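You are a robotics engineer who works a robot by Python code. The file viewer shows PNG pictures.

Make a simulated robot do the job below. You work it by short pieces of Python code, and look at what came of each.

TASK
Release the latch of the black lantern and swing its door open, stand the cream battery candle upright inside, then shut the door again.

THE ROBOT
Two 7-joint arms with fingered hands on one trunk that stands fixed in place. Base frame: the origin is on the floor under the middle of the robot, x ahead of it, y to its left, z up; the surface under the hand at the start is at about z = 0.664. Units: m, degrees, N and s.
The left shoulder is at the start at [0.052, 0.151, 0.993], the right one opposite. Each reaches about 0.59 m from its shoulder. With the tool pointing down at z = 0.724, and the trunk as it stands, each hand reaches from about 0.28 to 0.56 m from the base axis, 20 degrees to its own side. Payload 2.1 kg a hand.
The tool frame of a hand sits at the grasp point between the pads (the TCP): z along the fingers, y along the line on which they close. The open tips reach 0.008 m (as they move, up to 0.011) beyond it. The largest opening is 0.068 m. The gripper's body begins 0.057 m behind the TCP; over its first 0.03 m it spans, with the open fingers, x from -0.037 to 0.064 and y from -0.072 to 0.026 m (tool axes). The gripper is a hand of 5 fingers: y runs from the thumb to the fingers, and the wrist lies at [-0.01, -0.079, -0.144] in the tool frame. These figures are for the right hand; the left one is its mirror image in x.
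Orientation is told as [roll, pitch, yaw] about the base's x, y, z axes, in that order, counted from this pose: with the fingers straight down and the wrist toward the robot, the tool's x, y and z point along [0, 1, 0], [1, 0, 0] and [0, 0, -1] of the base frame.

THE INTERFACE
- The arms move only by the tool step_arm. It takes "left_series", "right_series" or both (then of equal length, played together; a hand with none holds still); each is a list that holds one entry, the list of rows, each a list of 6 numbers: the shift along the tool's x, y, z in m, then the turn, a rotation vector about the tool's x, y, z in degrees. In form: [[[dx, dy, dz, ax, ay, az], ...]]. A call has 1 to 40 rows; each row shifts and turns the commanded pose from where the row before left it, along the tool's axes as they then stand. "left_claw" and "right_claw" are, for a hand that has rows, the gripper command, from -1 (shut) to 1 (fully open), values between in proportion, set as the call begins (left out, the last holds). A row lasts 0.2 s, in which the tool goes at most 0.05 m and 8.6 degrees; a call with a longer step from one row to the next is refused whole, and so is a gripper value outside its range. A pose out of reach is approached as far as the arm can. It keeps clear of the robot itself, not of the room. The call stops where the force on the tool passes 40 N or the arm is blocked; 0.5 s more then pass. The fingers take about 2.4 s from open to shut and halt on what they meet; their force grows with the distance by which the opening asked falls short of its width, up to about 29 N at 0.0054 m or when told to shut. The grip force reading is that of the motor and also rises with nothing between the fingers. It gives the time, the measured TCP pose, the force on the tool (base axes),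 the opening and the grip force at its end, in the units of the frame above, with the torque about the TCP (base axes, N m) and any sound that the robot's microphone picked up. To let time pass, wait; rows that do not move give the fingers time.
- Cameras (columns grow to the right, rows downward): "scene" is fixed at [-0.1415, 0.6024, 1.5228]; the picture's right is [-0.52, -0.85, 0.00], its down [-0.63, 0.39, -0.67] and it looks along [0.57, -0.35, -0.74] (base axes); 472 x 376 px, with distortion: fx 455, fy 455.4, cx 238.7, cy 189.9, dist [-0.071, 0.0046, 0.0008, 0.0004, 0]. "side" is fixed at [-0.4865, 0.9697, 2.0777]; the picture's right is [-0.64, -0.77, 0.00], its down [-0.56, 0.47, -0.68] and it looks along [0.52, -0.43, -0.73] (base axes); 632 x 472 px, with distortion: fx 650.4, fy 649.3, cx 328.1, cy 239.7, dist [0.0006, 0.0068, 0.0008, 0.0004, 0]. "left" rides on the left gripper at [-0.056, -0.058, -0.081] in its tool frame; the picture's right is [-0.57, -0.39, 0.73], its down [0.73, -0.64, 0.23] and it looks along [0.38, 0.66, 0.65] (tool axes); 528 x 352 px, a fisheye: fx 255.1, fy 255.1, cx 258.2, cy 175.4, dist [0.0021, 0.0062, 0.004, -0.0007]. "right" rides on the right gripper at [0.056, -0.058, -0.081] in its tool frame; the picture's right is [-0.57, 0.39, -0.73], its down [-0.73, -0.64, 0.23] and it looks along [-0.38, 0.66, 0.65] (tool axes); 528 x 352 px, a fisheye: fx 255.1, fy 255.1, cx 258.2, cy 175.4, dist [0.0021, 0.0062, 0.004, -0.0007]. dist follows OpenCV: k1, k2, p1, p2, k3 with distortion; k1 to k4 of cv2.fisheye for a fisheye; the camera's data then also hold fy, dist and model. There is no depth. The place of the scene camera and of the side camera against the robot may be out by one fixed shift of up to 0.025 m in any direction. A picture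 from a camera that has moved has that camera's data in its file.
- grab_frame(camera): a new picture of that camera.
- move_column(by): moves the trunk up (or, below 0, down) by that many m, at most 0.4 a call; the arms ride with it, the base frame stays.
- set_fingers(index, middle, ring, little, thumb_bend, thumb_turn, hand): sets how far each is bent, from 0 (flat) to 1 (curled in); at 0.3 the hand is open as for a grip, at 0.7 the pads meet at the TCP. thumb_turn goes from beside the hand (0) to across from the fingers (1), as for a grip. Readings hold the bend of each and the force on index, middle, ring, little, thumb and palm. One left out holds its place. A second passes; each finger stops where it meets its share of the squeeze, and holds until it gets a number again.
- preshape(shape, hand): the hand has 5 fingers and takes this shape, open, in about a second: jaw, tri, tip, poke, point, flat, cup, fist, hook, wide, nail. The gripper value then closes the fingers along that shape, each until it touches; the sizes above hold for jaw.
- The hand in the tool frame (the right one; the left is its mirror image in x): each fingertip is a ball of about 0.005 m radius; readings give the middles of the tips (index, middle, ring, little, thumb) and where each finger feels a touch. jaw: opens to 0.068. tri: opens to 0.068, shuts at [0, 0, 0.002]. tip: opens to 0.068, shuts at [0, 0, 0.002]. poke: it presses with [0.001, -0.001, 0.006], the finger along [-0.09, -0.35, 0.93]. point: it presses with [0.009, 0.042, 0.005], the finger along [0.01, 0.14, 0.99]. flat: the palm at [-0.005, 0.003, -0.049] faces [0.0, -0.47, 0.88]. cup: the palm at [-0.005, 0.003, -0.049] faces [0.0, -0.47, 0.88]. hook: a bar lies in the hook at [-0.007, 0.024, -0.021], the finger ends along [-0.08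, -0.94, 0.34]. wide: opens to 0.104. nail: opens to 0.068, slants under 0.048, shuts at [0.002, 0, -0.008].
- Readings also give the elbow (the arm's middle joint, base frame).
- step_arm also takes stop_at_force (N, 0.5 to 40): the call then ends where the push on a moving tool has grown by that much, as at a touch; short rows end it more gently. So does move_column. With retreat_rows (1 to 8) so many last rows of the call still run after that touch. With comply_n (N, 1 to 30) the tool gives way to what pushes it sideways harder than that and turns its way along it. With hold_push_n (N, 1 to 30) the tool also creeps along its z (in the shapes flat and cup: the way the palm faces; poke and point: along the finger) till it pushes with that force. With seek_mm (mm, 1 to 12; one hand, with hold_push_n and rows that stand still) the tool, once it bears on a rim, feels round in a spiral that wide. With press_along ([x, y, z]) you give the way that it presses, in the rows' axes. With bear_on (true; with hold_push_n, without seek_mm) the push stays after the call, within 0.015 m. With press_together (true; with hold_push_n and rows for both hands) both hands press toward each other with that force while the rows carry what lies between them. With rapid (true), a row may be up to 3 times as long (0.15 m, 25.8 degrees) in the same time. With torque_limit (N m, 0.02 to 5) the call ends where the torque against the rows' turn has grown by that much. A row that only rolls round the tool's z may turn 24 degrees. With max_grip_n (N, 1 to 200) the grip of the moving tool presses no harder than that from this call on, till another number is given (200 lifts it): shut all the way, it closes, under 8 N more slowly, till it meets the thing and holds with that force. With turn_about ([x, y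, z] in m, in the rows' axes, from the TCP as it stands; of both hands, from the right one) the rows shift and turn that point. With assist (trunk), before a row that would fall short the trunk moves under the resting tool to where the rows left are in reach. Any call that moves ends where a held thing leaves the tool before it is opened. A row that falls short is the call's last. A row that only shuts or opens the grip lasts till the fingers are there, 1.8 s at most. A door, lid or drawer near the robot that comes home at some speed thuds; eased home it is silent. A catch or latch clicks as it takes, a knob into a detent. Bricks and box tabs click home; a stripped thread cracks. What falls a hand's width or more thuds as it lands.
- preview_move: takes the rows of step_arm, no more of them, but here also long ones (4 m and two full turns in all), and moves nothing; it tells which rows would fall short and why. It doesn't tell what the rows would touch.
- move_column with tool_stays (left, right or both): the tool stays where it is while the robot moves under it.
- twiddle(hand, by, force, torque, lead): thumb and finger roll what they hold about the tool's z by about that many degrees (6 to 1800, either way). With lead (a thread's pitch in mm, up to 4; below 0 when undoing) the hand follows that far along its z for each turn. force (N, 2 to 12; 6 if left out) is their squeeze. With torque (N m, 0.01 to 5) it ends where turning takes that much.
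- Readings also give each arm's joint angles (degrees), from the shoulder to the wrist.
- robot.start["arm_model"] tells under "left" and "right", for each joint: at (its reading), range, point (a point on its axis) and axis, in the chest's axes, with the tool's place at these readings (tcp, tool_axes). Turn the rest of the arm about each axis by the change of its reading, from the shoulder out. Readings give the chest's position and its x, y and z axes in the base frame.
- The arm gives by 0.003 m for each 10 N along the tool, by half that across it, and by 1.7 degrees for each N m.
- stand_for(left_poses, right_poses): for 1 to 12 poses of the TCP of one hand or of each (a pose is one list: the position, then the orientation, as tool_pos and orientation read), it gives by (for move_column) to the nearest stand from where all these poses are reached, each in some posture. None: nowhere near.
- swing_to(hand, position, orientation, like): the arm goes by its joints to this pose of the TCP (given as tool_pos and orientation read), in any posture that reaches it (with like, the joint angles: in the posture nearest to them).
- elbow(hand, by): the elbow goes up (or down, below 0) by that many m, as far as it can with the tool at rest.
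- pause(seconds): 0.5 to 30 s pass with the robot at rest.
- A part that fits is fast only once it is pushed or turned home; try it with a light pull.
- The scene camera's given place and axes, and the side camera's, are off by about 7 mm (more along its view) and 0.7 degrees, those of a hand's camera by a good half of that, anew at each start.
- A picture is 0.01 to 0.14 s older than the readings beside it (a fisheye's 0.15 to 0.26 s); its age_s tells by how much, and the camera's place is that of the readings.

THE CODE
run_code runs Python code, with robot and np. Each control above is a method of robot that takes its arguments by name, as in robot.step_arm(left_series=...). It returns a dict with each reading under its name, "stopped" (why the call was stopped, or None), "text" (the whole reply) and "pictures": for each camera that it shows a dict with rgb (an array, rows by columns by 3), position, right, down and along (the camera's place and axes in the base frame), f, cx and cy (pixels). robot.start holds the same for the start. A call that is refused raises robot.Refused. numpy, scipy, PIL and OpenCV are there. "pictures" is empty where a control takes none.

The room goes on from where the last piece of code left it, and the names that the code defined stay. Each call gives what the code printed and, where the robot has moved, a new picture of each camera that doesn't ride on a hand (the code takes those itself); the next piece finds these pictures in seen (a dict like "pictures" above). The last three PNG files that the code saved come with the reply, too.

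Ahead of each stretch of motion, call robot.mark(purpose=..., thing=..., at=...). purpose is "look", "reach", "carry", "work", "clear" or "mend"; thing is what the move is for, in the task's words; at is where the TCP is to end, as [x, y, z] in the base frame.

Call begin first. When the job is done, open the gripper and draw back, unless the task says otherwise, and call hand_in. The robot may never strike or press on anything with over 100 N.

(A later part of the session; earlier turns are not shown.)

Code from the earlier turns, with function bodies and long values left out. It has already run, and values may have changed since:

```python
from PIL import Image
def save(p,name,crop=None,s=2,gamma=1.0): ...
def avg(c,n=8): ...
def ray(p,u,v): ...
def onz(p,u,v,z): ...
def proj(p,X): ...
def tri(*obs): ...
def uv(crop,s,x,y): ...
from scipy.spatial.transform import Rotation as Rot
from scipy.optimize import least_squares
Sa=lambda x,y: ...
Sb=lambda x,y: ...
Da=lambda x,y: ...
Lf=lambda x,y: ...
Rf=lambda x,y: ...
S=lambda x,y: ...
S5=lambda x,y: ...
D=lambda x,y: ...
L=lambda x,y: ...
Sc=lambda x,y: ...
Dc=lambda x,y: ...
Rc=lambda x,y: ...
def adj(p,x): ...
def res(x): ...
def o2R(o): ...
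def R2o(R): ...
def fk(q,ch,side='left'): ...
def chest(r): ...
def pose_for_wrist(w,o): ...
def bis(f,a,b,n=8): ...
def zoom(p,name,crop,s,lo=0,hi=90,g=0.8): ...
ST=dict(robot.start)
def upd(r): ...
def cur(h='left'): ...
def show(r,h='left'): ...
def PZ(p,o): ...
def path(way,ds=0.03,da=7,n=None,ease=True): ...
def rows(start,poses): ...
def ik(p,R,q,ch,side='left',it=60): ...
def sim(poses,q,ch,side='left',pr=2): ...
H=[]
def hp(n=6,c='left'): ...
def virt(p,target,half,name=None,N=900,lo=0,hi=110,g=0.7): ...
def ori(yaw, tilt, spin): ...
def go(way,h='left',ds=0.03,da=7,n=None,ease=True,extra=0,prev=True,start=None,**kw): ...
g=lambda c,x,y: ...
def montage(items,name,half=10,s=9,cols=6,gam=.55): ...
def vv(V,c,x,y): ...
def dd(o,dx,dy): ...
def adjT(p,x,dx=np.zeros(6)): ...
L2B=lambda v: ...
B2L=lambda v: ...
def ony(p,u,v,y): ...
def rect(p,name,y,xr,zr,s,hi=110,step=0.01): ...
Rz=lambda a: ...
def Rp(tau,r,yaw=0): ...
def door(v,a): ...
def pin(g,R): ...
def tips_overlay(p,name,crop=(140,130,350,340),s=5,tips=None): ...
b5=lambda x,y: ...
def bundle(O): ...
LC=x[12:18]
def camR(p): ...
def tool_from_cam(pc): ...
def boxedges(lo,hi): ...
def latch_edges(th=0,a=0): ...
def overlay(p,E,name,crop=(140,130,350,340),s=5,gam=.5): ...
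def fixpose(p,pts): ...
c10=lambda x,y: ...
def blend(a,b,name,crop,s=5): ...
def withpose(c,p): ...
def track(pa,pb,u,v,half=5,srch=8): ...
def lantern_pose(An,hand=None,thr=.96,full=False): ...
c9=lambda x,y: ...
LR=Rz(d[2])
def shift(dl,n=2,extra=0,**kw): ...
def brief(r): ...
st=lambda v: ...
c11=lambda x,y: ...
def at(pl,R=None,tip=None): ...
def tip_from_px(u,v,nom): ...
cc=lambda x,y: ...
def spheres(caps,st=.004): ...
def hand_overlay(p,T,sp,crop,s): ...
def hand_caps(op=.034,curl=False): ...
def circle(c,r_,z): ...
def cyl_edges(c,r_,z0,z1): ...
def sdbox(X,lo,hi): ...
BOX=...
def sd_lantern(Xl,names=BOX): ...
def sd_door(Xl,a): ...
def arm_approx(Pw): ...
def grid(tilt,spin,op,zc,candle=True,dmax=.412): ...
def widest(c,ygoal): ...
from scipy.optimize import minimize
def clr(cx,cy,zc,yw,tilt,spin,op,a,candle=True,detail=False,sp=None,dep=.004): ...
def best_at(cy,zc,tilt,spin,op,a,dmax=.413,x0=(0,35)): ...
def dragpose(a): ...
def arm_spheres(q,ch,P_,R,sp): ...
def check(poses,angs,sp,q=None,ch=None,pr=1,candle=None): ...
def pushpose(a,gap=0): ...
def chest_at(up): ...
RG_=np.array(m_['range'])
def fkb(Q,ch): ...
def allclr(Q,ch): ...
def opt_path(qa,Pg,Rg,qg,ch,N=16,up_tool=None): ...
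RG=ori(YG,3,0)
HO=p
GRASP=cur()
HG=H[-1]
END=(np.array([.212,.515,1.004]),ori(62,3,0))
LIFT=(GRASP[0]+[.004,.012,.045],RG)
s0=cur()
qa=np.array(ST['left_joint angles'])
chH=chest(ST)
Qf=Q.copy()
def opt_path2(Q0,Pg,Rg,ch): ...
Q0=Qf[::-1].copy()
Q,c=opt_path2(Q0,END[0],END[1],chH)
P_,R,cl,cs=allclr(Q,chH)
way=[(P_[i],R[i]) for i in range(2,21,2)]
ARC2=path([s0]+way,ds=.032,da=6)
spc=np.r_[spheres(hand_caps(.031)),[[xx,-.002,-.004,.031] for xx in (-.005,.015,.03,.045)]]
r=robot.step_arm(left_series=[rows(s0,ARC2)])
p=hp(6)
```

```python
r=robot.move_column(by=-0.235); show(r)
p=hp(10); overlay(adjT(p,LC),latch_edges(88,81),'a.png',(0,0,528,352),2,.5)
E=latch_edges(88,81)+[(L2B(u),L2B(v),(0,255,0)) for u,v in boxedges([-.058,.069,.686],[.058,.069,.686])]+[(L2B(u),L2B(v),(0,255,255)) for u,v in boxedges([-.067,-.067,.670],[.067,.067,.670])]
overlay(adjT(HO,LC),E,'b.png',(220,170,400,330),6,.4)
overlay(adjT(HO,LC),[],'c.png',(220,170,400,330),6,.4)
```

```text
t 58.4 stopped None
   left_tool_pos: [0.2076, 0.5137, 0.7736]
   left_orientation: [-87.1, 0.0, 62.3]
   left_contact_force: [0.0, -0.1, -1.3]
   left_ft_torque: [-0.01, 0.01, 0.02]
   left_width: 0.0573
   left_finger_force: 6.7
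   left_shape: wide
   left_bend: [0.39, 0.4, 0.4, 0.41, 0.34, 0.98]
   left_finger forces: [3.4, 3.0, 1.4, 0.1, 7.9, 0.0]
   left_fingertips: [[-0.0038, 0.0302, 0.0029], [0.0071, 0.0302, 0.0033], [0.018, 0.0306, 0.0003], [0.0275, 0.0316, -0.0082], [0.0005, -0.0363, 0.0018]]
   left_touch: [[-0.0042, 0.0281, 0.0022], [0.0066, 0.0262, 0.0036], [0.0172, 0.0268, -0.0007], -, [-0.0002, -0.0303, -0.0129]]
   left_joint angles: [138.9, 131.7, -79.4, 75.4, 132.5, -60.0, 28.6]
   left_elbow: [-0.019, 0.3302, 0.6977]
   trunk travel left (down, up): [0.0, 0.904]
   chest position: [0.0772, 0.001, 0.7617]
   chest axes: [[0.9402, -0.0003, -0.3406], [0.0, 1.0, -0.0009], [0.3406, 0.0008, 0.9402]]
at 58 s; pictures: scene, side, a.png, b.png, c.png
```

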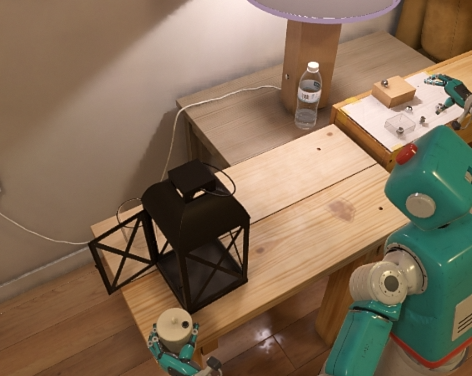

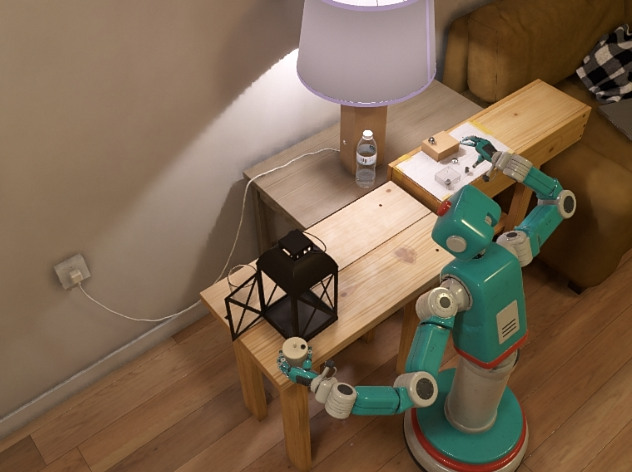

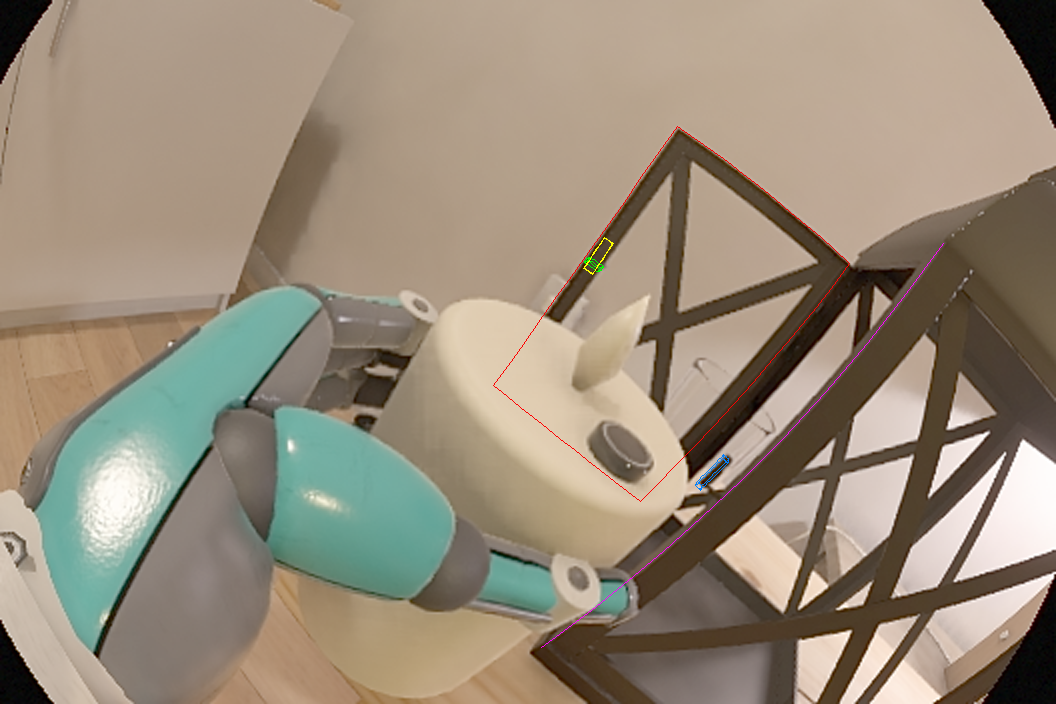

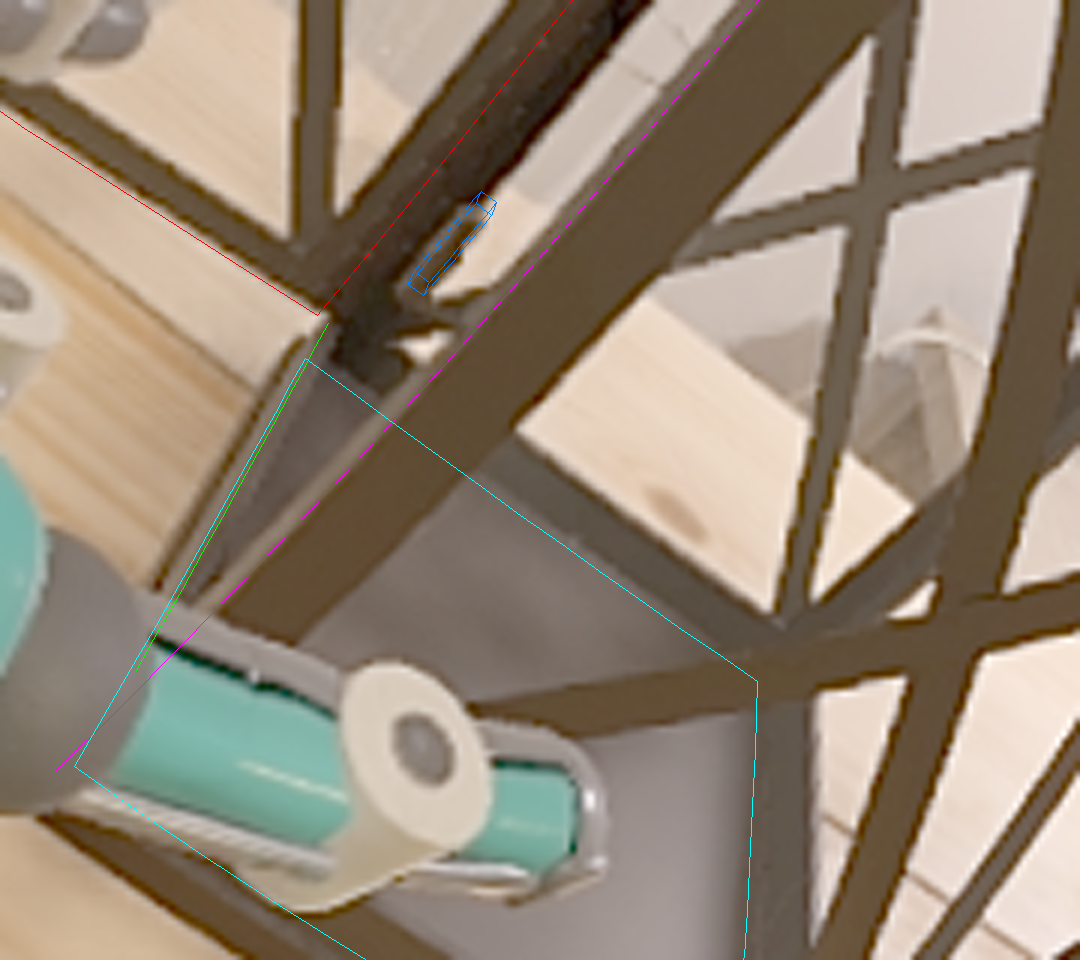

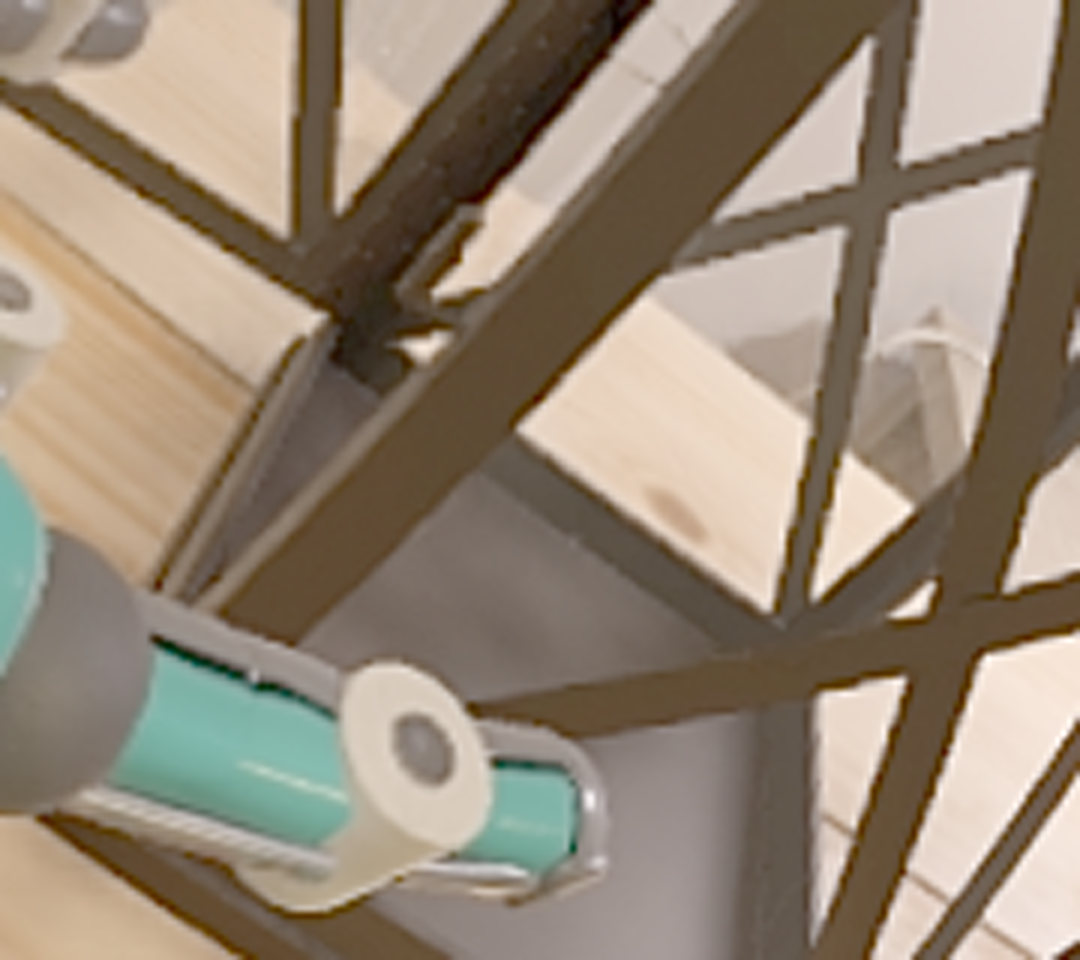

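```python
def cpose(cx,cy,zc,yw): R=ori(yw,3,0); return (L2B([cx,cy,zc])+R@[0,0,.004],R)
v=(-13,68); BP={}
for cy in (.12,.10,.09,.08,.07,.06,.05,.04,.03,.02,.015,.01):
    v=best_at(cy,.768,3,0,.030,81,.412,v[:2]); BP[cy]=v; print(cy,np.round(v,1))
v=BP[.03]
for cy in (.03,.025,.02,.015,.01):
    v=best_at(cy,.737,3,0,.034,81,.413,v[:2]); print('low',cy,np.round(v,1),clr(v[0]/1e3,cy,.737,v[1],3,0,.034,81,detail=True))
s0=cur()
wa=[cpose(-.075,.128,.770,64),cpose(-.022,.116,.768,60),cpose(-.008,.096,.768,49),cpose(-.004,.078,.768,37)]
wb=[cpose(-.0015,.06,.768,28.5),cpose(-.001,.04,.768,21.5),cpose(-.007,.02,.766,13.5)]
PA=path([s0]+wa,ds=.016,da=4); PB=path([wa[-1]]+wb,ds=.007,da=3)
check(PA+PB+[cpose(-.008,.02,.737,13)],[81]*99,spc,pr=2)
print(robot.preview_move(left_series=[rows(s0,PA+PB+[cpose(-.008,.02,.735,13)])])['text'])
```

```text
0.12 [-12.3  67.3  27.1]
0.1 [-7.7 52.7 20.1]
0.09 [-5.2 46.7 17.5]
0.08 [-3.2 41.6 15.9]
0.07 [-2.8 31.1 15.4]
0.06 [-0.6 27.8 14.6]
0.05 [ 1.  25.7 15.3]
0.04 [-0.5 20.6 15.8]
0.03 [-4.6 16.4 12.6]
0.02 [-9.8 11.9  7.6]
0.015 [-654.9  153.1  455.4]
0.01 [-656.3  153.1  456.7]
low 0.03 [-5.9 16.  13.3] ({'near': (0.0136, [-0.056, -0.064, -0.084]), 'far': (0.0273, [0.007, 0.039, 0.003]), 'postN': (0.0133, [-0.002, -0.025, -0.036]), 'postF': (0.0221, [0.018, 0.041, -0.021]), 'keeper': (0.0133, [-0.056, -0.064, -0.084]), 'door': (0.0205, [0.028, 0.041, -0.027])}, 0.413)
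low 0.025 [-9.5 13.6 13. ] ({'near': (0.013, [-0.056, -0.064, -0.084]), 'postN': (0.013, [-0.056, -0.064, -0.084]), 'postF': (0.0258, [0.028, 0.041, -0.027]), 'keeper': (0.0133, [-0.056, -0.064, -0.084]), 'door': (0.0248, [0.028, 0.041, -0.027])}, 0.413)
low 0.02 [ -653.  19233.1   453.9] ({}, 0.4052)
low 0.015 [ -654.5 19233.1   455.2] ({}, 0.4055)
low 0.01 [ -655.9 19233.1   456.4] ({}, 0.4057)
0 [0.215 0.516 0.773] q [139 130 -81  75 132 -58  29] e0.000 d0.365 lant 0.043 door 0.137 tab 0.034 cand 9.000 el [-0.01  0.33  0.7 ] 
2 [0.247 0.522 0.771] q [141 126 -86  74 131 -52  29] e0.000 d0.366 lant 0.025 door 0.106 tab 0.032 cand 9.000 el [-0.    0.34  0.7 ] 
4 [0.279 0.523 0.769] q [142 122 -91  74 130 -46  30] e0.000 d0.366 lant 0.011 door 0.074 tab 0.030 cand 9.000 el [0.01 0.35 0.71] 
6 [0.313 0.517 0.768] q [145 117 -97  72 132 -43  29] e0.000 d0.369 lant 0.014 door 0.041 tab 0.029 cand 9.000 el [0.03 0.36 0.71] 
8 [0.329 0.505 0.768] q [ 149  112 -101   67  137  -49   24] e0.000 d0.379 lant 0.019 door 0.025 tab 0.028 cand 9.000 el [0.05 0.36 0.72] 
10 [0.336 0.49  0.768] q [ 153  107 -106   59  143  -58   18] e0.000 d0.390 lant 0.017 door 0.018 tab 0.028 cand 9.000 el [0.07 0.37 0.72] 
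12 [0.339 0.478 0.768] q [ 156  102 -112   51  150  -67   12] e0.000 d0.401 lant 0.015 door 0.015 tab 0.028 cand 9.000 el [0.08 0.37 0.73] 
14 [0.34  0.472 0.768] q [ 157  100 -115   47  154  -71   10] e0.000 d0.406 lant 0.015 door 0.015 tab 0.028 cand 9.000 el [0.09 0.37 0.74] 
16 [0.342 0.46  0.768] q [ 157   96 -121   42  161  -77    6] e0.000 d0.410 lant 0.014 door 0.014 tab 0.028 cand 9.000 el [0.1  0.37 0.75] 
18 [0.343 0.446 0.768] q [ 164   94 -131   41  164  -81    5] e0.001 d0.411 lant 0.013 door 0.016 tab 0.028 cand 9.000 el [0.11 0.37 0.75] 
20 [0.343 0.433 0.768] q [ 170   93 -139   42  164  -84    4] e0.012 d0.411 lant 0.013 door 0.017 tab 0.028 cand 9.000 el [0.11 0.37 0.75] 
22 [0.339 0.42  0.766] q [ 170   93 -142   42  164  -88    3] e0.028 d0.410 lant 0.008 door 0.024 tab 0.027 cand 9.000 el [0.11 0.37 0.75] 
24 [0.336 0.416 0.737] q [ 166   92 -147   41  164  -90   -6] e0.054 d0.411 lant 0.008 door 0.027 tab -0.003 cand 9.000 el [0.11 0.37 0.75] 
left hand would fall short: row 23, 25 (row 23: joint 1, 5 at its end (1 is at the shoulder); short by 0.007 m and 3.0 degrees; another posture of the arm reaches the last pose; with assist the robot looks for a place from which the rows are in reach)
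left fingertips at the last pose, as now bent (base frame): [[0.369, 0.421, 0.737], [0.368, 0.421, 0.726], [0.368, 0.425, 0.715], [0.366, 0.434, 0.705], [0.303, 0.407, 0.733]]
at 58 s; pictures: scene, side
```

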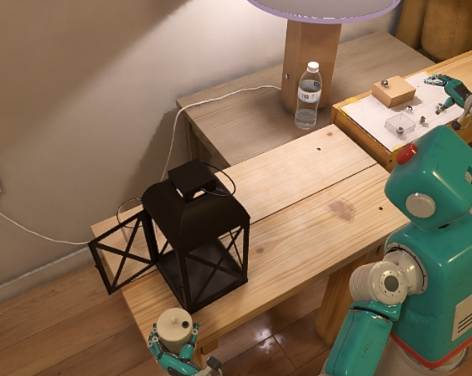

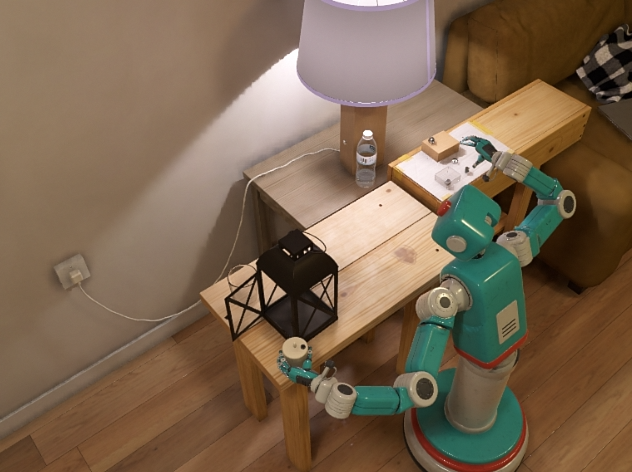

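```python
chL=chest(ST); print(fk(ST['left_joint angles'],chL)[0]-cur()[0])
UPT=RG.T@[0,0,1]; CT_=np.array([0,-.002,-.0045]); OFF=np.array([.002,.001,-.001])
spo=np.r_[spheres(hand_caps(.033),.006),[[xx,-.002,-.0045,.031] for xx in (-.005,.03)]]
def evalq(q,sp=spo):
    P_,R,pts,ax=fk(q,chL); P_=P_+OFF; S_=arm_spheres(q,chL,P_,R,sp); Xl=B2L(S_[:,:3])
    c=[(sdbox(Xl,*BOX[k])-S_[:,3]).min() for k in ['near','far','postN','postF','keeper']]+[(sd_door(Xl,81)-S_[:,3]).min()]
    return B2L(P_+R@CT_),R,np.array(c),P_
def solve(cy,zc,tmax,q0,mg=3,emin=33):
    def eq(v): cl,R,c,_=evalq(v[:7]); return np.array([cl[1]-cy,cl[2]-zc])*1e3
    def ine(v): cl,R,c,_=evalq(v[:7]); return np.r_[c*1e3-v[7],(tmax**2-np.sum(np.degrees((R@UPT)[:2])**2))/max(tmax,1)]
    b=[(max(RG_[i,0]+mg,q0[i]-25),min(RG_[i,1]-mg,q0[i]+25)) for i in range(7)]; b[3]=(emin,b[3][1])
    s=minimize(lambda v:-v[7],np.r_[q0,0],bounds=b+[(-20,30)],constraints=[{'type':'eq','fun':eq},{'type':'ineq','fun':ine}],method='SLSQP',options={'maxiter':60,'eps':1e-3,'ftol':1e-3})
    cl,R,c,P_=evalq(s.x[:7]); print(cy,zc,tmax,s.success,'q',np.round(s.x[:7]),'c',np.round(cl,3),np.round(R2o(R),1),np.round(c*1e3,1)); return s.x[:7]
qs=np.array([160,95,-125,44,158,-82,5.])
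for tm in (1,4,7):
    q_=qs
    for cy in (.03,.025,.02): q_=solve(cy,.737,tm,q_)
q_=np.array([-10,80,40,42,150,-85,0.])
q_,e,_=ik(*cpose(-.006,.03,.737,16),q_,chL); print(q_,e)
for cy in (.03,.02,.01): q_=solve(cy,.737,1,q_)
```

```text
[-0.0031 -0.001   0.0018]
0.03 0.737 1 True q [ 167.  101. -133.   51.  161.  -80.    2.] c [-0.007  0.03   0.737] [-86.9  -1.   20.6] [12.8 27.9 12.8 23.4 14.6 22. ]
0.025 0.737 1 True q [ 167.  100. -134.   50.  161.  -83.    3.] c [-0.01   0.025  0.737] [-86.3   0.7  18. ] [10.2 30.  10.2 26.4 13.1 25.2]
0.02 0.737 1 True q [ 167.  100. -134.   51.  161.  -83.    3.] c [-0.009  0.02   0.737] [-86.2   0.6  16.7] [ 7.2 29.6  7.2 27.   9.8 26.6]
0.03 0.737 4 True q [ 167.  100. -134.   49.  161.  -82.    7.] c [-0.009  0.03   0.737] [-88.3   3.8  19.4] [12.3 29.1 12.3 24.1 14.1 23.2]
0.025 0.737 4 False q [ 167.   99. -135.   48.  161.  -85.    5.] c [-0.012  0.025  0.737] [-86.7   3.4  16.7] [10.8 32.7 10.7 28.6 14.1 28.6]
0.02 0.737 4 True q [ 167.   98. -135.   48.  161.  -86.    5.] c [-0.014  0.02   0.737] [-86.    3.9  14.8] [ 7.7 33.7  7.7 31.8 11.2 31.4]
0.03 0.737 7 True q [ 167.   99. -135.   48.  161.  -83.    9.] c [-0.009  0.03   0.737] [-89.    6.7  18.7] [12.3 29.5 12.3 24.3 14.2 23.5]
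0.025 0.737 7 True q [ 167.   99. -135.   48.  161.  -85.    6.] c [-0.013  0.025  0.737] [-87.2   4.5  16.5] [10.9 33.1 10.9 29.  14.1 29.3]
0.02 0.737 7 False q [ 167.   96. -136.   45.  161.  -90.    6.] c [-0.018  0.02   0.737] [-85.3   6.5  13. ] [ 8.1 37.8  8.1 35.3 12.3 35.9]
[ 25.6158  82.8791   6.2441  37.2895 163.6396 -89.9502  -0.116 ] 1.7005010479345518e-05
0.03 0.737 1 True q [ 28.  81.   9.  37. 160. -92.   1.] c [-0.008  0.03   0.737] [-87.7  -0.7  15.2] [15.  28.3 13.4 22.4 13.4 20.5]
0.02 0.737 1 True q [ 30.  81.   7.  38. 160. -95.   1.] c [-0.013  0.02   0.737] [-87.4  -0.9  10.9] [11.8 33.4 11.8 28.4 11.8 28.9]
0.01 0.737 1 True q [ 31.  81.   6.  39. 160. -97.   2.] c [-0.015  0.01   0.737] [-87.8  -0.5   7.2] [ 6.2 33.9  6.2 35.4  7.  37.8]
at 58 s; pictures: none, as the robot has not moved
```

```python
q_=np.array([165,101,-128,51,158,-76,6.])
for cy in (.022,.04,.06,.08): q_=solve(cy,.766,1,q_,mg=4)
def cpose(cx,cy,zc,yw): R=ori(yw,3,0); return (L2B([cx,cy,zc])-R@CT_,R)
wa=[cpose(-.075,.132,.770,65),cpose(-.024,.119,.768,61),cpose(-.009,.096,.768,50),cpose(-.005,.078,.767,40)]
wb=[cpose(-.003,.06,.766,31.5),cpose(-.004,.04,.765,24.5),cpose(-.007,.023,.757,18.5)]
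DOWN=cpose(-.007,.023,.734,18.5)
PA=path([s0]+wa,ds=.016,da=4); PB=path([wa[-1]]+wb,ds=.007,da=3)
check(PA+PB+[DOWN],[81]*99,spc,pr=2)
t=robot.preview_move(left_series=[rows(s0,PA+PB+path([wb[-1],DOWN],ds=.006))])['text'];print(t)
if 'every row' in t:
    r=robot.step_arm(left_series=[rows(s0,PA)]); show(r); print(wa[-1][0])
    p=hp(8); overlay(adjT(p,LC),E,'a.png',(0,0,528,352),2,.5)
    a=avg('scene',6); Image.fromarray(hand_overlay(withpose('scene',a),cur(),spc,(70,200,290,376),5)).save('b.png')
```

```text
0.022 0.766 1 True q [ 166.   97. -129.   48.  160.  -85.    8.] c [-0.008  0.022  0.766] [-86.3   0.7  16.2] [ 7.3 28.7  7.3 25.3  5.4 24.7]
0.04 0.766 1 True q [ 166.   96. -129.   45.  160.  -81.    8.] c [-0.003  0.04   0.766] [-87.    1.   22.3] [14.5 23.6 14.5 18.1 15.9 15.5]
0.06 0.766 1 True q [ 166.   95. -130.   39.  160.  -81.    6.] c [-0.004  0.06   0.766] [-86.3   0.7  27.4] [20.6 25.7 13.1 16.7 17.3 13.1]
0.08 0.766 1 True q [ 165.   95. -128.   36.  159.  -79.    6.] c [-0.007  0.08   0.766] [-86.7   0.8  33.2] [21.5 37.6 13.7 29.2 18.  13.7]
0 [0.215 0.517 0.773] q [139 130 -81  74 132 -58  28] e0.000 d0.366 lant 0.044 door 0.138 tab 0.034 cand 9.000 el [-0.01  0.33  0.7 ] 
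2 [0.245 0.527 0.771] q [141 125 -85  73 131 -52  29] e0.000 d0.368 lant 0.030 door 0.108 tab 0.032 cand 9.000 el [0.   0.34 0.7 ] 
4 [0.275 0.529 0.769] q [142 122 -90  73 130 -47  30] e0.000 d0.368 lant 0.018 door 0.078 tab 0.030 cand 9.000 el [0.01 0.35 0.71] 
6 [0.308 0.523 0.768] q [144 117 -96  72 131 -43  29] e0.000 d0.370 lant 0.016 door 0.046 tab 0.029 cand 9.000 el [0.03 0.36 0.71] 
8 [0.327 0.511 0.768] q [ 148  113 -100   67  135  -47   25] e0.000 d0.378 lant 0.021 door 0.027 tab 0.028 cand 9.000 el [0.05 0.36 0.71] 
10 [0.336 0.494 0.768] q [ 152  109 -105   62  141  -54   20] e0.000 d0.386 lant 0.018 door 0.018 tab 0.028 cand 9.000 el [0.06 0.36 0.72] 
12 [0.34  0.479 0.767] q [ 155  105 -109   56  147  -62   15] e0.000 d0.395 lant 0.016 door 0.015 tab 0.028 cand 9.000 el [0.07 0.37 0.73] 
14 [0.341 0.473 0.767] q [ 155  103 -112   53  150  -66   13] e0.000 d0.398 lant 0.015 door 0.014 tab 0.027 cand 9.000 el [0.08 0.37 0.73] 
16 [0.343 0.461 0.766] q [ 157  100 -116   49  155  -72   10] e0.000 d0.403 lant 0.013 door 0.014 tab 0.027 cand 9.000 el [0.09 0.37 0.74] 
18 [0.343 0.447 0.765] q [ 157   99 -119   49  158  -75    8] e0.000 d0.404 lant 0.012 door 0.017 tab 0.026 cand 9.000 el [0.09 0.37 0.74] 
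20 [0.342 0.434 0.764] q [ 157   98 -121   50  161  -78    7] e0.000 d0.403 lant 0.011 door 0.019 tab 0.025 cand 9.000 el [0.1  0.37 0.74] 
22 [0.34  0.422 0.759] q [ 157   98 -124   51  163  -80    5] e0.000 d0.401 lant 0.006 door 0.023 tab 0.019 cand 9.000 el [0.1  0.37 0.74] 
24 [0.34  0.42  0.734] q [ 168  100 -137   50  164  -81    1] e0.000 d0.402 lant 0.008 door 0.024 tab -0.006 cand 9.000 el [0.1  0.37 0.73] 
every row is in reach
left fingertips at the last pose, as now bent (base frame): [[0.372, 0.427, 0.736], [0.37, 0.427, 0.725], [0.37, 0.431, 0.714], [0.367, 0.44, 0.705], [0.308, 0.407, 0.732]]
t 61.5 stopped None
   left_tool_pos: [0.3418, 0.4771, 0.7653]
   left_orientation: [-87.2, 0.0, 39.9]
   left_contact_force: [-0.7, -0.2, -0.9]
   left_ft_torque: [0.0, -0.03, 0.02]
   left_width: 0.0615
   left_finger_force: 6.8
   left_shape: wide
   left_bend: [0.39, 0.4, 0.4, 0.41, 0.33, 0.99]
   left_finger forces: [3.3, 3.0, 1.8, 0.0, 8.0, 0.0]
   left_fingertips: [[-0.0038, 0.0302, 0.0029], [0.0071, 0.0302, 0.0033], [0.0181, 0.0315, 0.0012], [0.0275, 0.0316, -0.0082], [0.0003, -0.0372, 0.0027]]
   left_touch: [[-0.0046, 0.0275, 0.0024], [0.0062, 0.0268, 0.0026], [0.0183, 0.0271, 0.0011], -, [-0.0006, -0.0294, -0.0129]]
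   left_joint angles: [153.7, 105.1, -108.6, 55.7, 148.2, -64.6, 14.2]
   left_elbow: [0.0759, 0.3717, 0.7258]
   left joints allow a turn about the tool's z of: [20.0, -50.0]
   trunk travel left (down, up): [0.0, 0.904]
   chest position: [0.0793, 0.0005, 0.7609]
   chest axes: [[0.9399, -0.0004, -0.3415], [0.0, 1.0, -0.0011], [0.3415, 0.001, 0.9399]]
[0.3404 0.4761 0.7668]
at 62 s; pictures: scene, side, a.png, b.png
```

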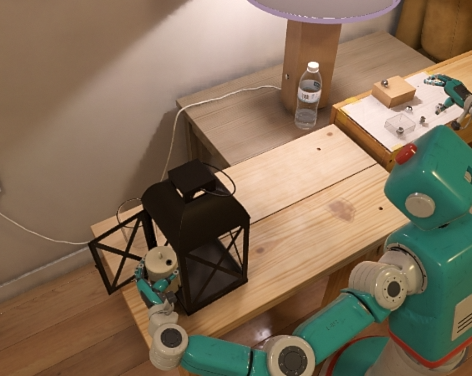

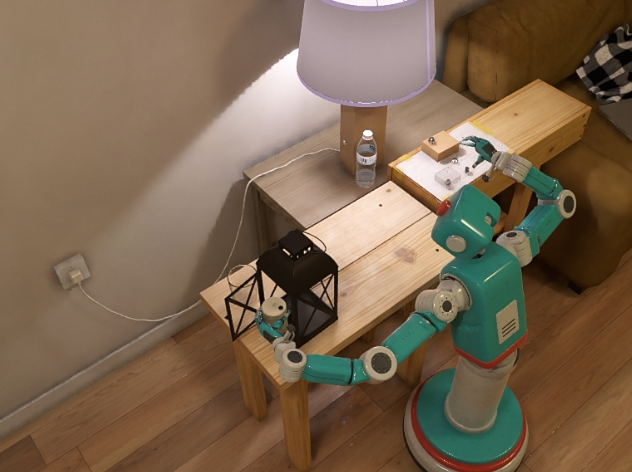

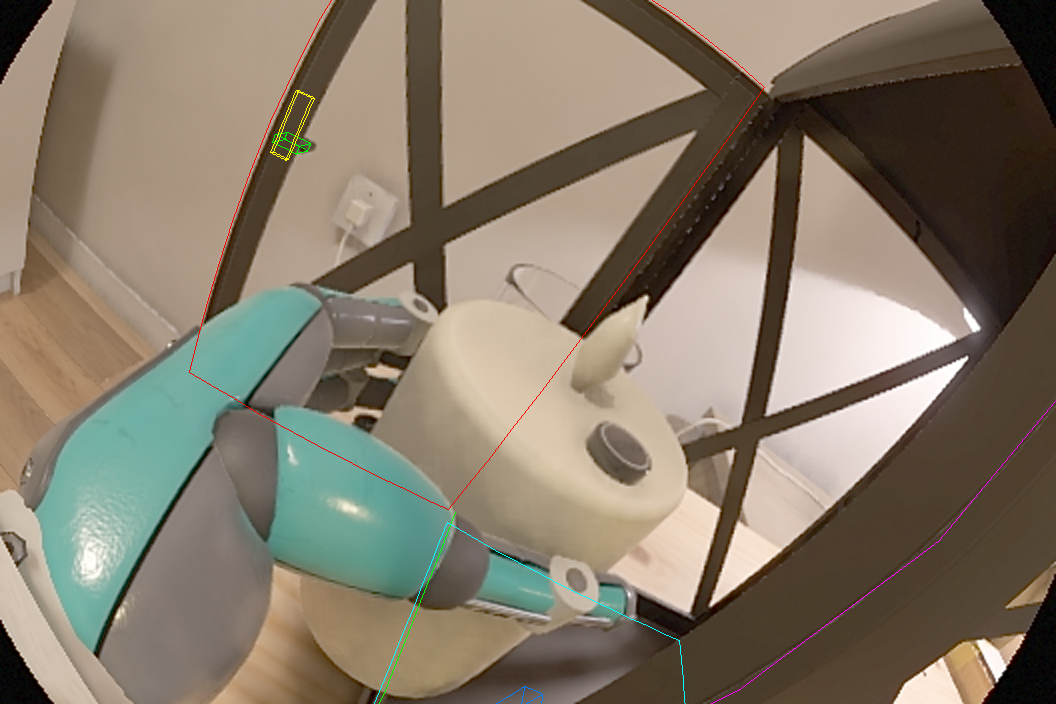

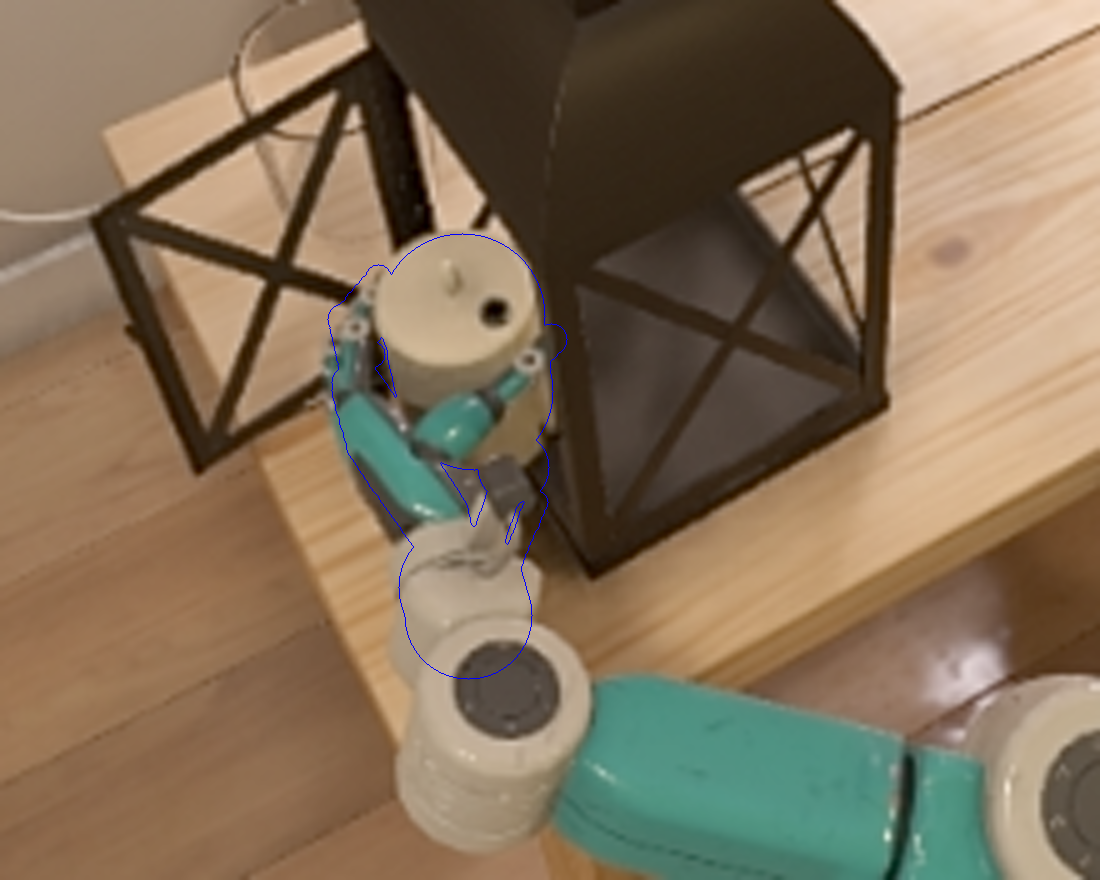

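```python
r=robot.step_arm(left_series=[rows(wa[-1],PB)],stop_at_force=2.5); show(r); print(wb[-1][0])
p=hp(8); overlay(adjT(p,LC),E,'a.png',(0,0,528,352),2,.5)
a=avg('scene',6); save(a,'b.png',(70,200,290,376),5,.55)
d_=avg('side',6); save(d_,'c.png',(215,255,355,395),7,.5)
print('candle local',B2L(cur()[0]+cur()[1]@CT_))
```

```text
t 64.5 stopped None
   left_tool_pos: [0.3404, 0.42, 0.7548]
   left_orientation: [-86.8, 0.0, 18.4]
   left_contact_force: [-0.5, 0.2, -1.9]
   left_ft_torque: [0.0, 0.01, 0.0]
   left_width: 0.0575
   left_finger_force: 6.8
   left_shape: wide
   left_bend: [0.39, 0.4, 0.39, 0.41, 0.34, 0.98]
   left_finger forces: [3.6, 2.9, 1.1, 0.1, 7.8, 0.0]
   left_fingertips: [[-0.0038, 0.0302, 0.0029], [0.0071, 0.0302, 0.0033], [0.0188, 0.0314, 0.0002], [0.0275, 0.0316, -0.0082], [-0.0002, -0.0357, 0.0027]]
   left_touch: [[-0.0044, 0.0275, 0.003], [0.0069, 0.0283, 0.0033], [0.0174, 0.0285, -0.0004], -, [-0.0009, -0.0293, -0.0128]]
   left_joint angles: [154.1, 99.2, -120.4, 52.4, 163.2, -80.7, 5.0]
   left_elbow: [0.0923, 0.3714, 0.7372]
   left joints allow a turn about the tool's z of: [0.0, -60.0]
   trunk travel left (down, up): [0.0, 0.904]
   chest position: [0.0795, 0.0005, 0.7608]
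   chest axes: [[0.9398, -0.0003, -0.3416], [0.0, 1.0, -0.001], [0.3416, 0.001, 0.9398]]
[0.3396 0.4196 0.7568]
candle local [-0.0062  0.0234  0.7551]
at 64 s; pictures: scene, side, a.png, b.png, c.png
```

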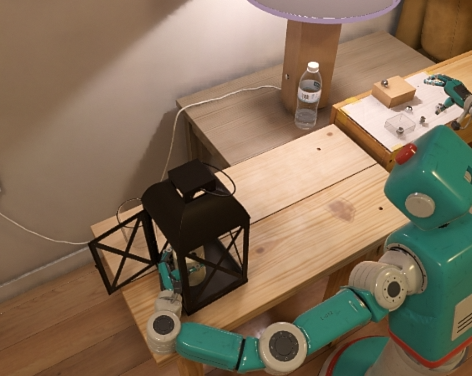

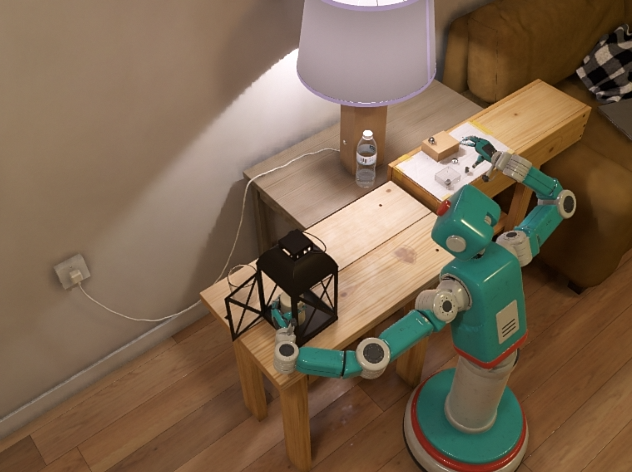

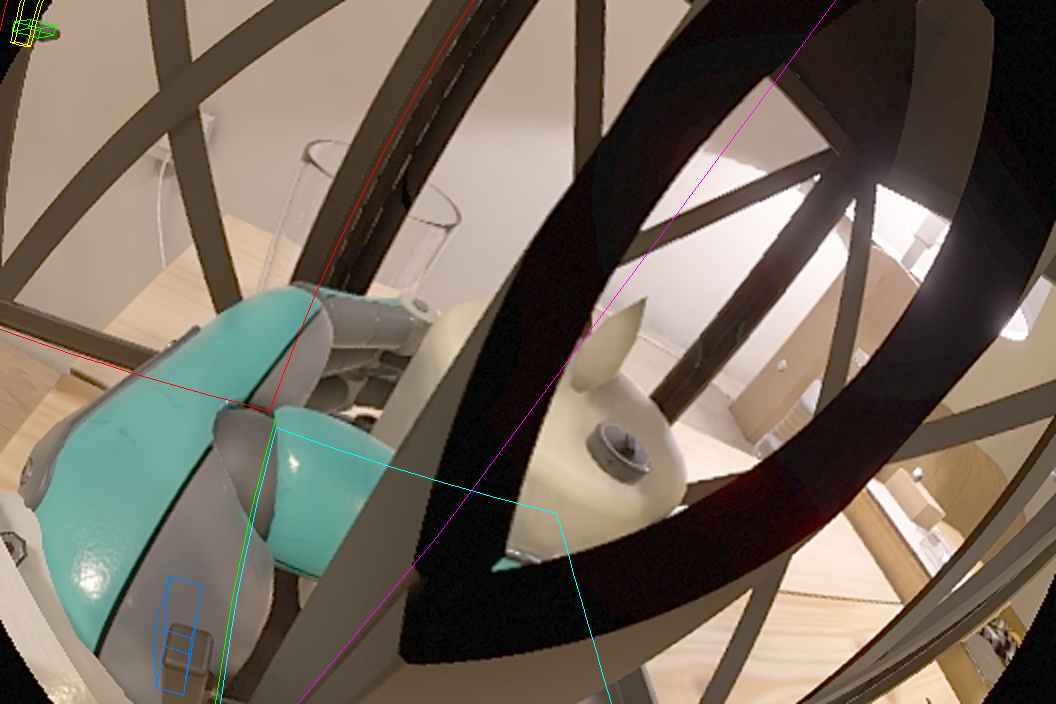

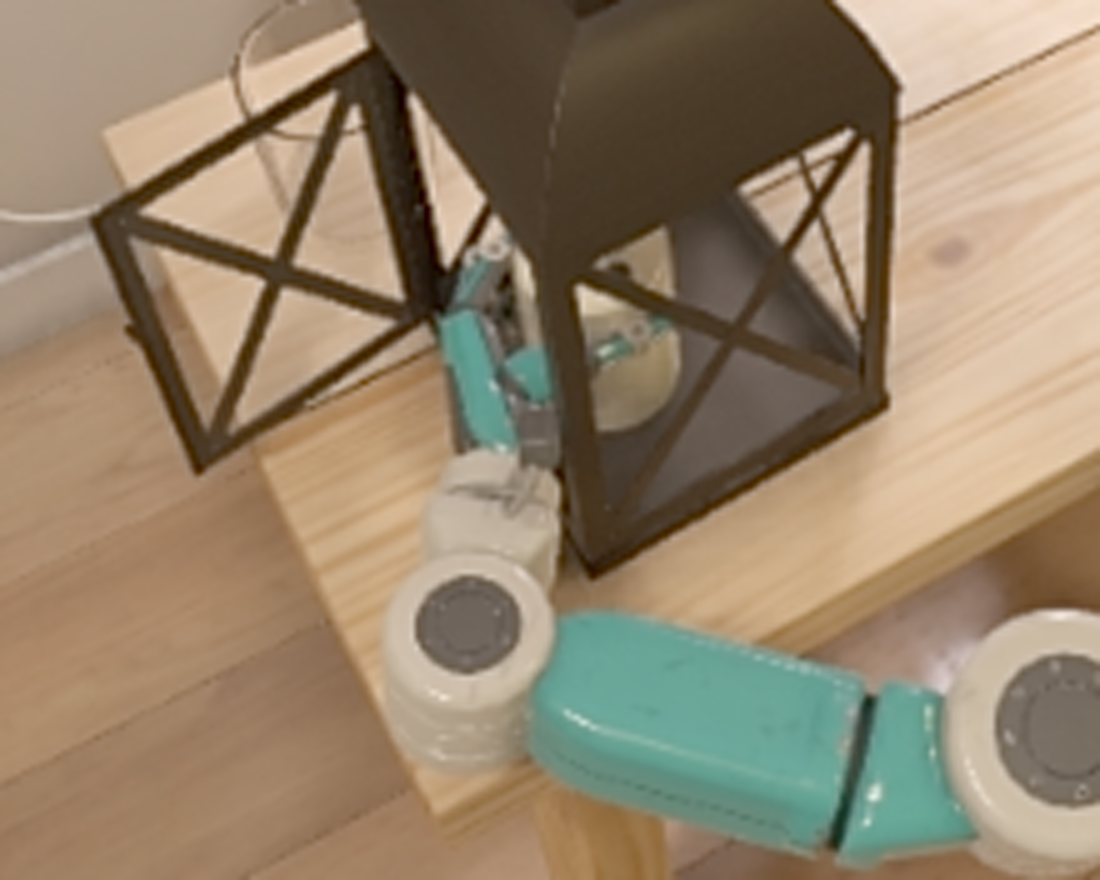

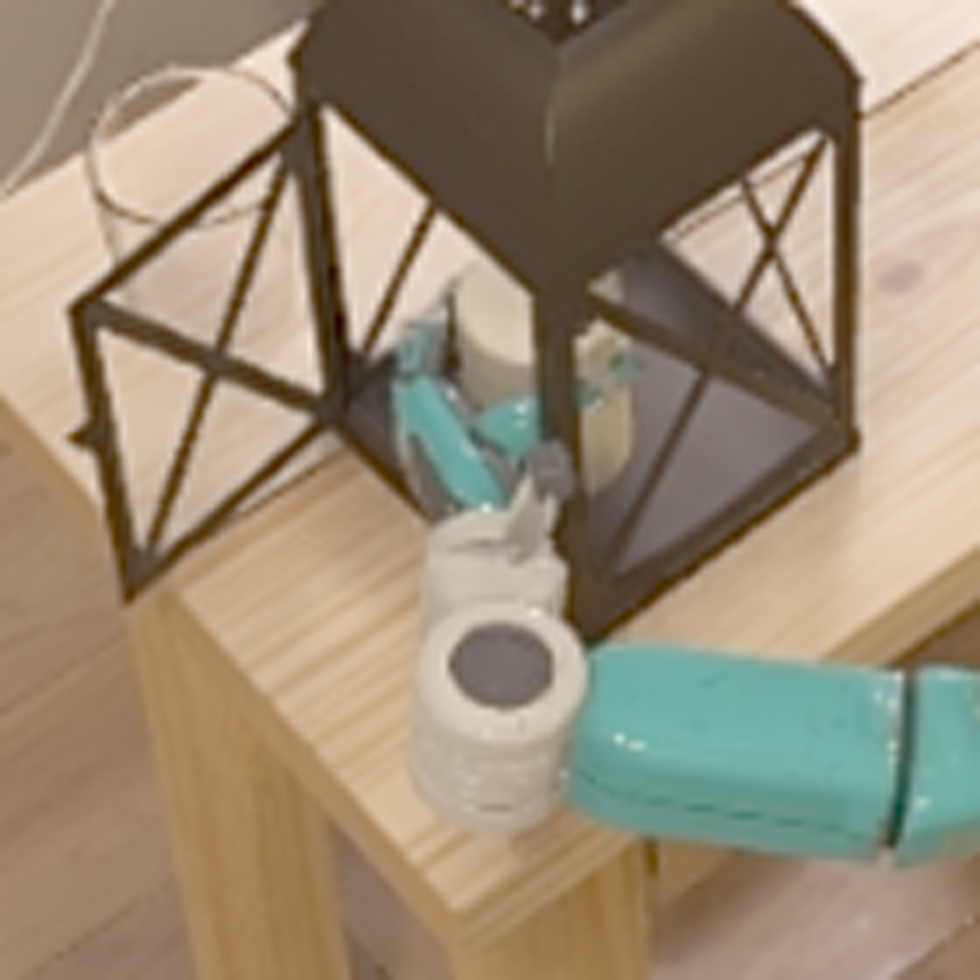

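```python
R=cur()[1]; st=lambda v:[*map(float,R.T@(LR@np.array(v))),0,0,0]
rw=[st([0,0,-z]) for z in (.004,.004,.003,.002,.0015,.001,.001,.001,.001,.001,.001,.001,.001,.001)]
print(robot.preview_move(left_series=[rw])['text'][:200])
r=robot.step_arm(left_series=[rw],stop_at_force=2.5); show(r)
print('candle local',B2L(cur()[0]+cur()[1]@CT_),'bottom',cur()[0][2]-(GRASP[0][2]-.6636))
a=avg('scene',6); save(a,'b.png',(70,200,290,376),5,.55)
```

```text
every row is in reach
left fingertips at the last pose, as now bent (base frame): [[0.372, 0.426, 0.736], [0.371, 0.427, 0.725], [0.37, 0.43, 0.713], [0.367, 0.439, 0.704], [0.308, 0.406, 0.731]]
t 66.2 stopped stopped in row 6 (left hand): the force on the tool changed by as much as was asked; the commanded pose now lies on the row's line, as far along as the tool got
   left_tool_pos: [0.3413, 0.4209, 0.7429]
   left_orientation: [-86.8, -0.1, 18.4]
   left_contact_force: [-0.3, 0.3, -0.5]
   left_ft_torque: [0.01, -0.02, 0.01]
   left_width: 0.0616
   left_finger_force: 7.3
   left_shape: wide
   left_bend: [0.39, 0.4, 0.4, 0.41, 0.33, 0.98]
   left_finger forces: [3.4, 2.9, 1.1, 0.1, 7.9, 0.0]
   left_fingertips: [[-0.0038, 0.0302, 0.0029], [0.0071, 0.0302, 0.0033], [0.018, 0.0311, 0.0001], [0.0275, 0.0316, -0.0082], [0.0003, -0.0367, 0.0014]]
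   left_touch: [[-0.0045, 0.0273, 0.0015], [0.0072, 0.0276, 0.0029], [0.0181, 0.0269, 0.0006], -, [-0.0012, -0.0291, -0.0127]]
   left_joint angles: [158.8, 99.8, -127.3, 51.9, 164.2, -80.6, 2.5]
   left_elbow: [0.0958, 0.3698, 0.7319]
   left joints allow a turn about the tool's z of: [0.0, -60.0]
   trunk travel left (down, up): [-0.001, 0.903]
   chest position: [0.0793, 0.0003, 0.7609]
   chest axes: [[0.9399, -0.0003, -0.3415], [0.0, 1.0, -0.0008], [0.3415, 0.0008, 0.9399]]
   stopped in row 6 (left hand): the force on the tool changed by as much as was asked; the commanded pose now lies on the row's line, as far along as the tool got
candle local [-0.0053  0.0242  0.7431] bottom 0.6764
at 66 s; pictures: scene, side, b.png
```

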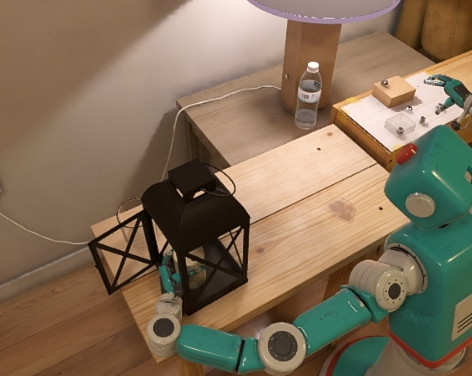

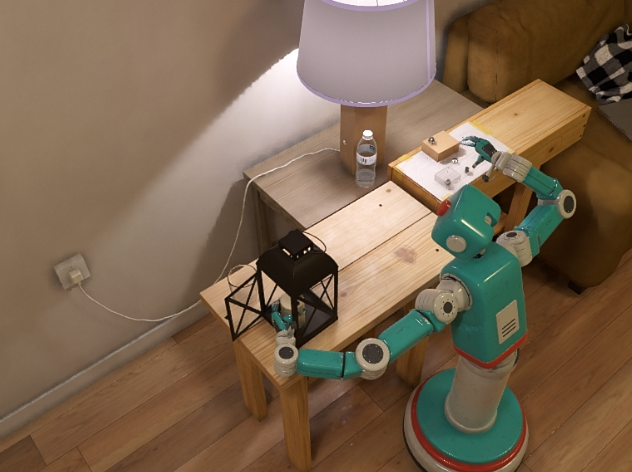

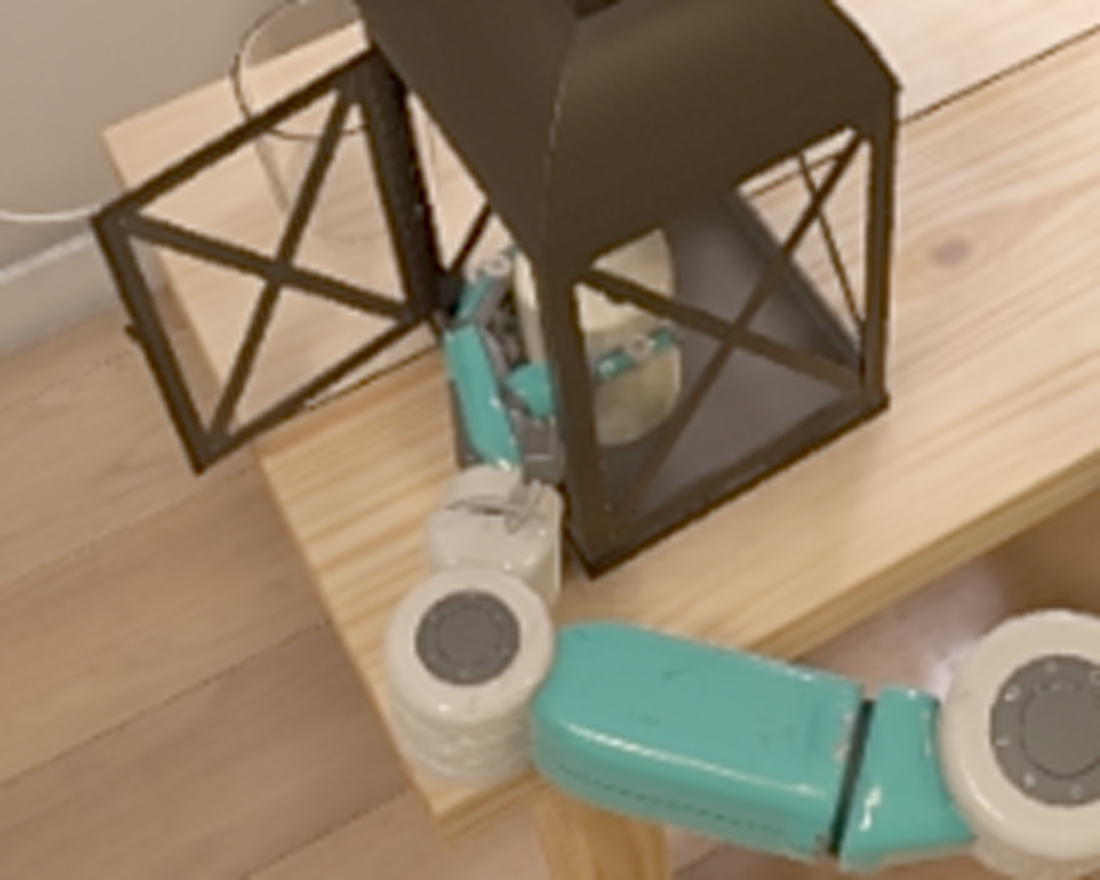

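```python
r=robot.pause(seconds=0.8); brief(r)
p=hp(8); overlay(adjT(p,LC),E,'a.png',(0,0,528,352),2,.5)
# floor height from the earlier open-door picture
pc=adjT(HO,LC)
for xy in ((482,470),(600,555),(740,652)):
    o,d=ray(pc,*uv((220,170),6,*xy)); o=B2L(o);d=d@LR; print([o+d*(xx-o[0])/d[0] for xx in (.064,.067)])
```

```text
t 67.0 None {'tool_pos': [0.3413, 0.421, 0.7429], 'orientation': [-86.8, -0.1, 18.4], 'contact_force': [0.0, 0.1, -0.3], 'ft_torque': [-0.01, -0.01, 0.04], 'width': 0.0616, 'finger_force': 6.7, 'bend': [0.39, 0.4, 0.4, 0.41, 0.33, 0.98], 'finger forces': [3.4, 2.9, 1.1, 0.0, 7.9, 0.1]}
   left_mean force: [-0.28, 0.25, -0.13]
   left_touch: [[-0.0047, 0.0278, 0.0018], [0.0072, 0.0281, 0.0032], [0.0188, 0.0259, -0.0004], -, [-0.0006, -0.0291, -0.0128]]
   right_mean force: [-0.14, 0.16, -0.19]
[array([0.064 , 0.0208, 0.6755]), array([0.067 , 0.0199, 0.6737])]
[array([ 0.064 , -0.0134,  0.6754]), array([ 0.067 , -0.0146,  0.6736])]
[array([ 0.064 , -0.0562,  0.6758]), array([ 0.067 , -0.0578,  0.6739])]
at 67 s; pictures: scene, side, a.png
```

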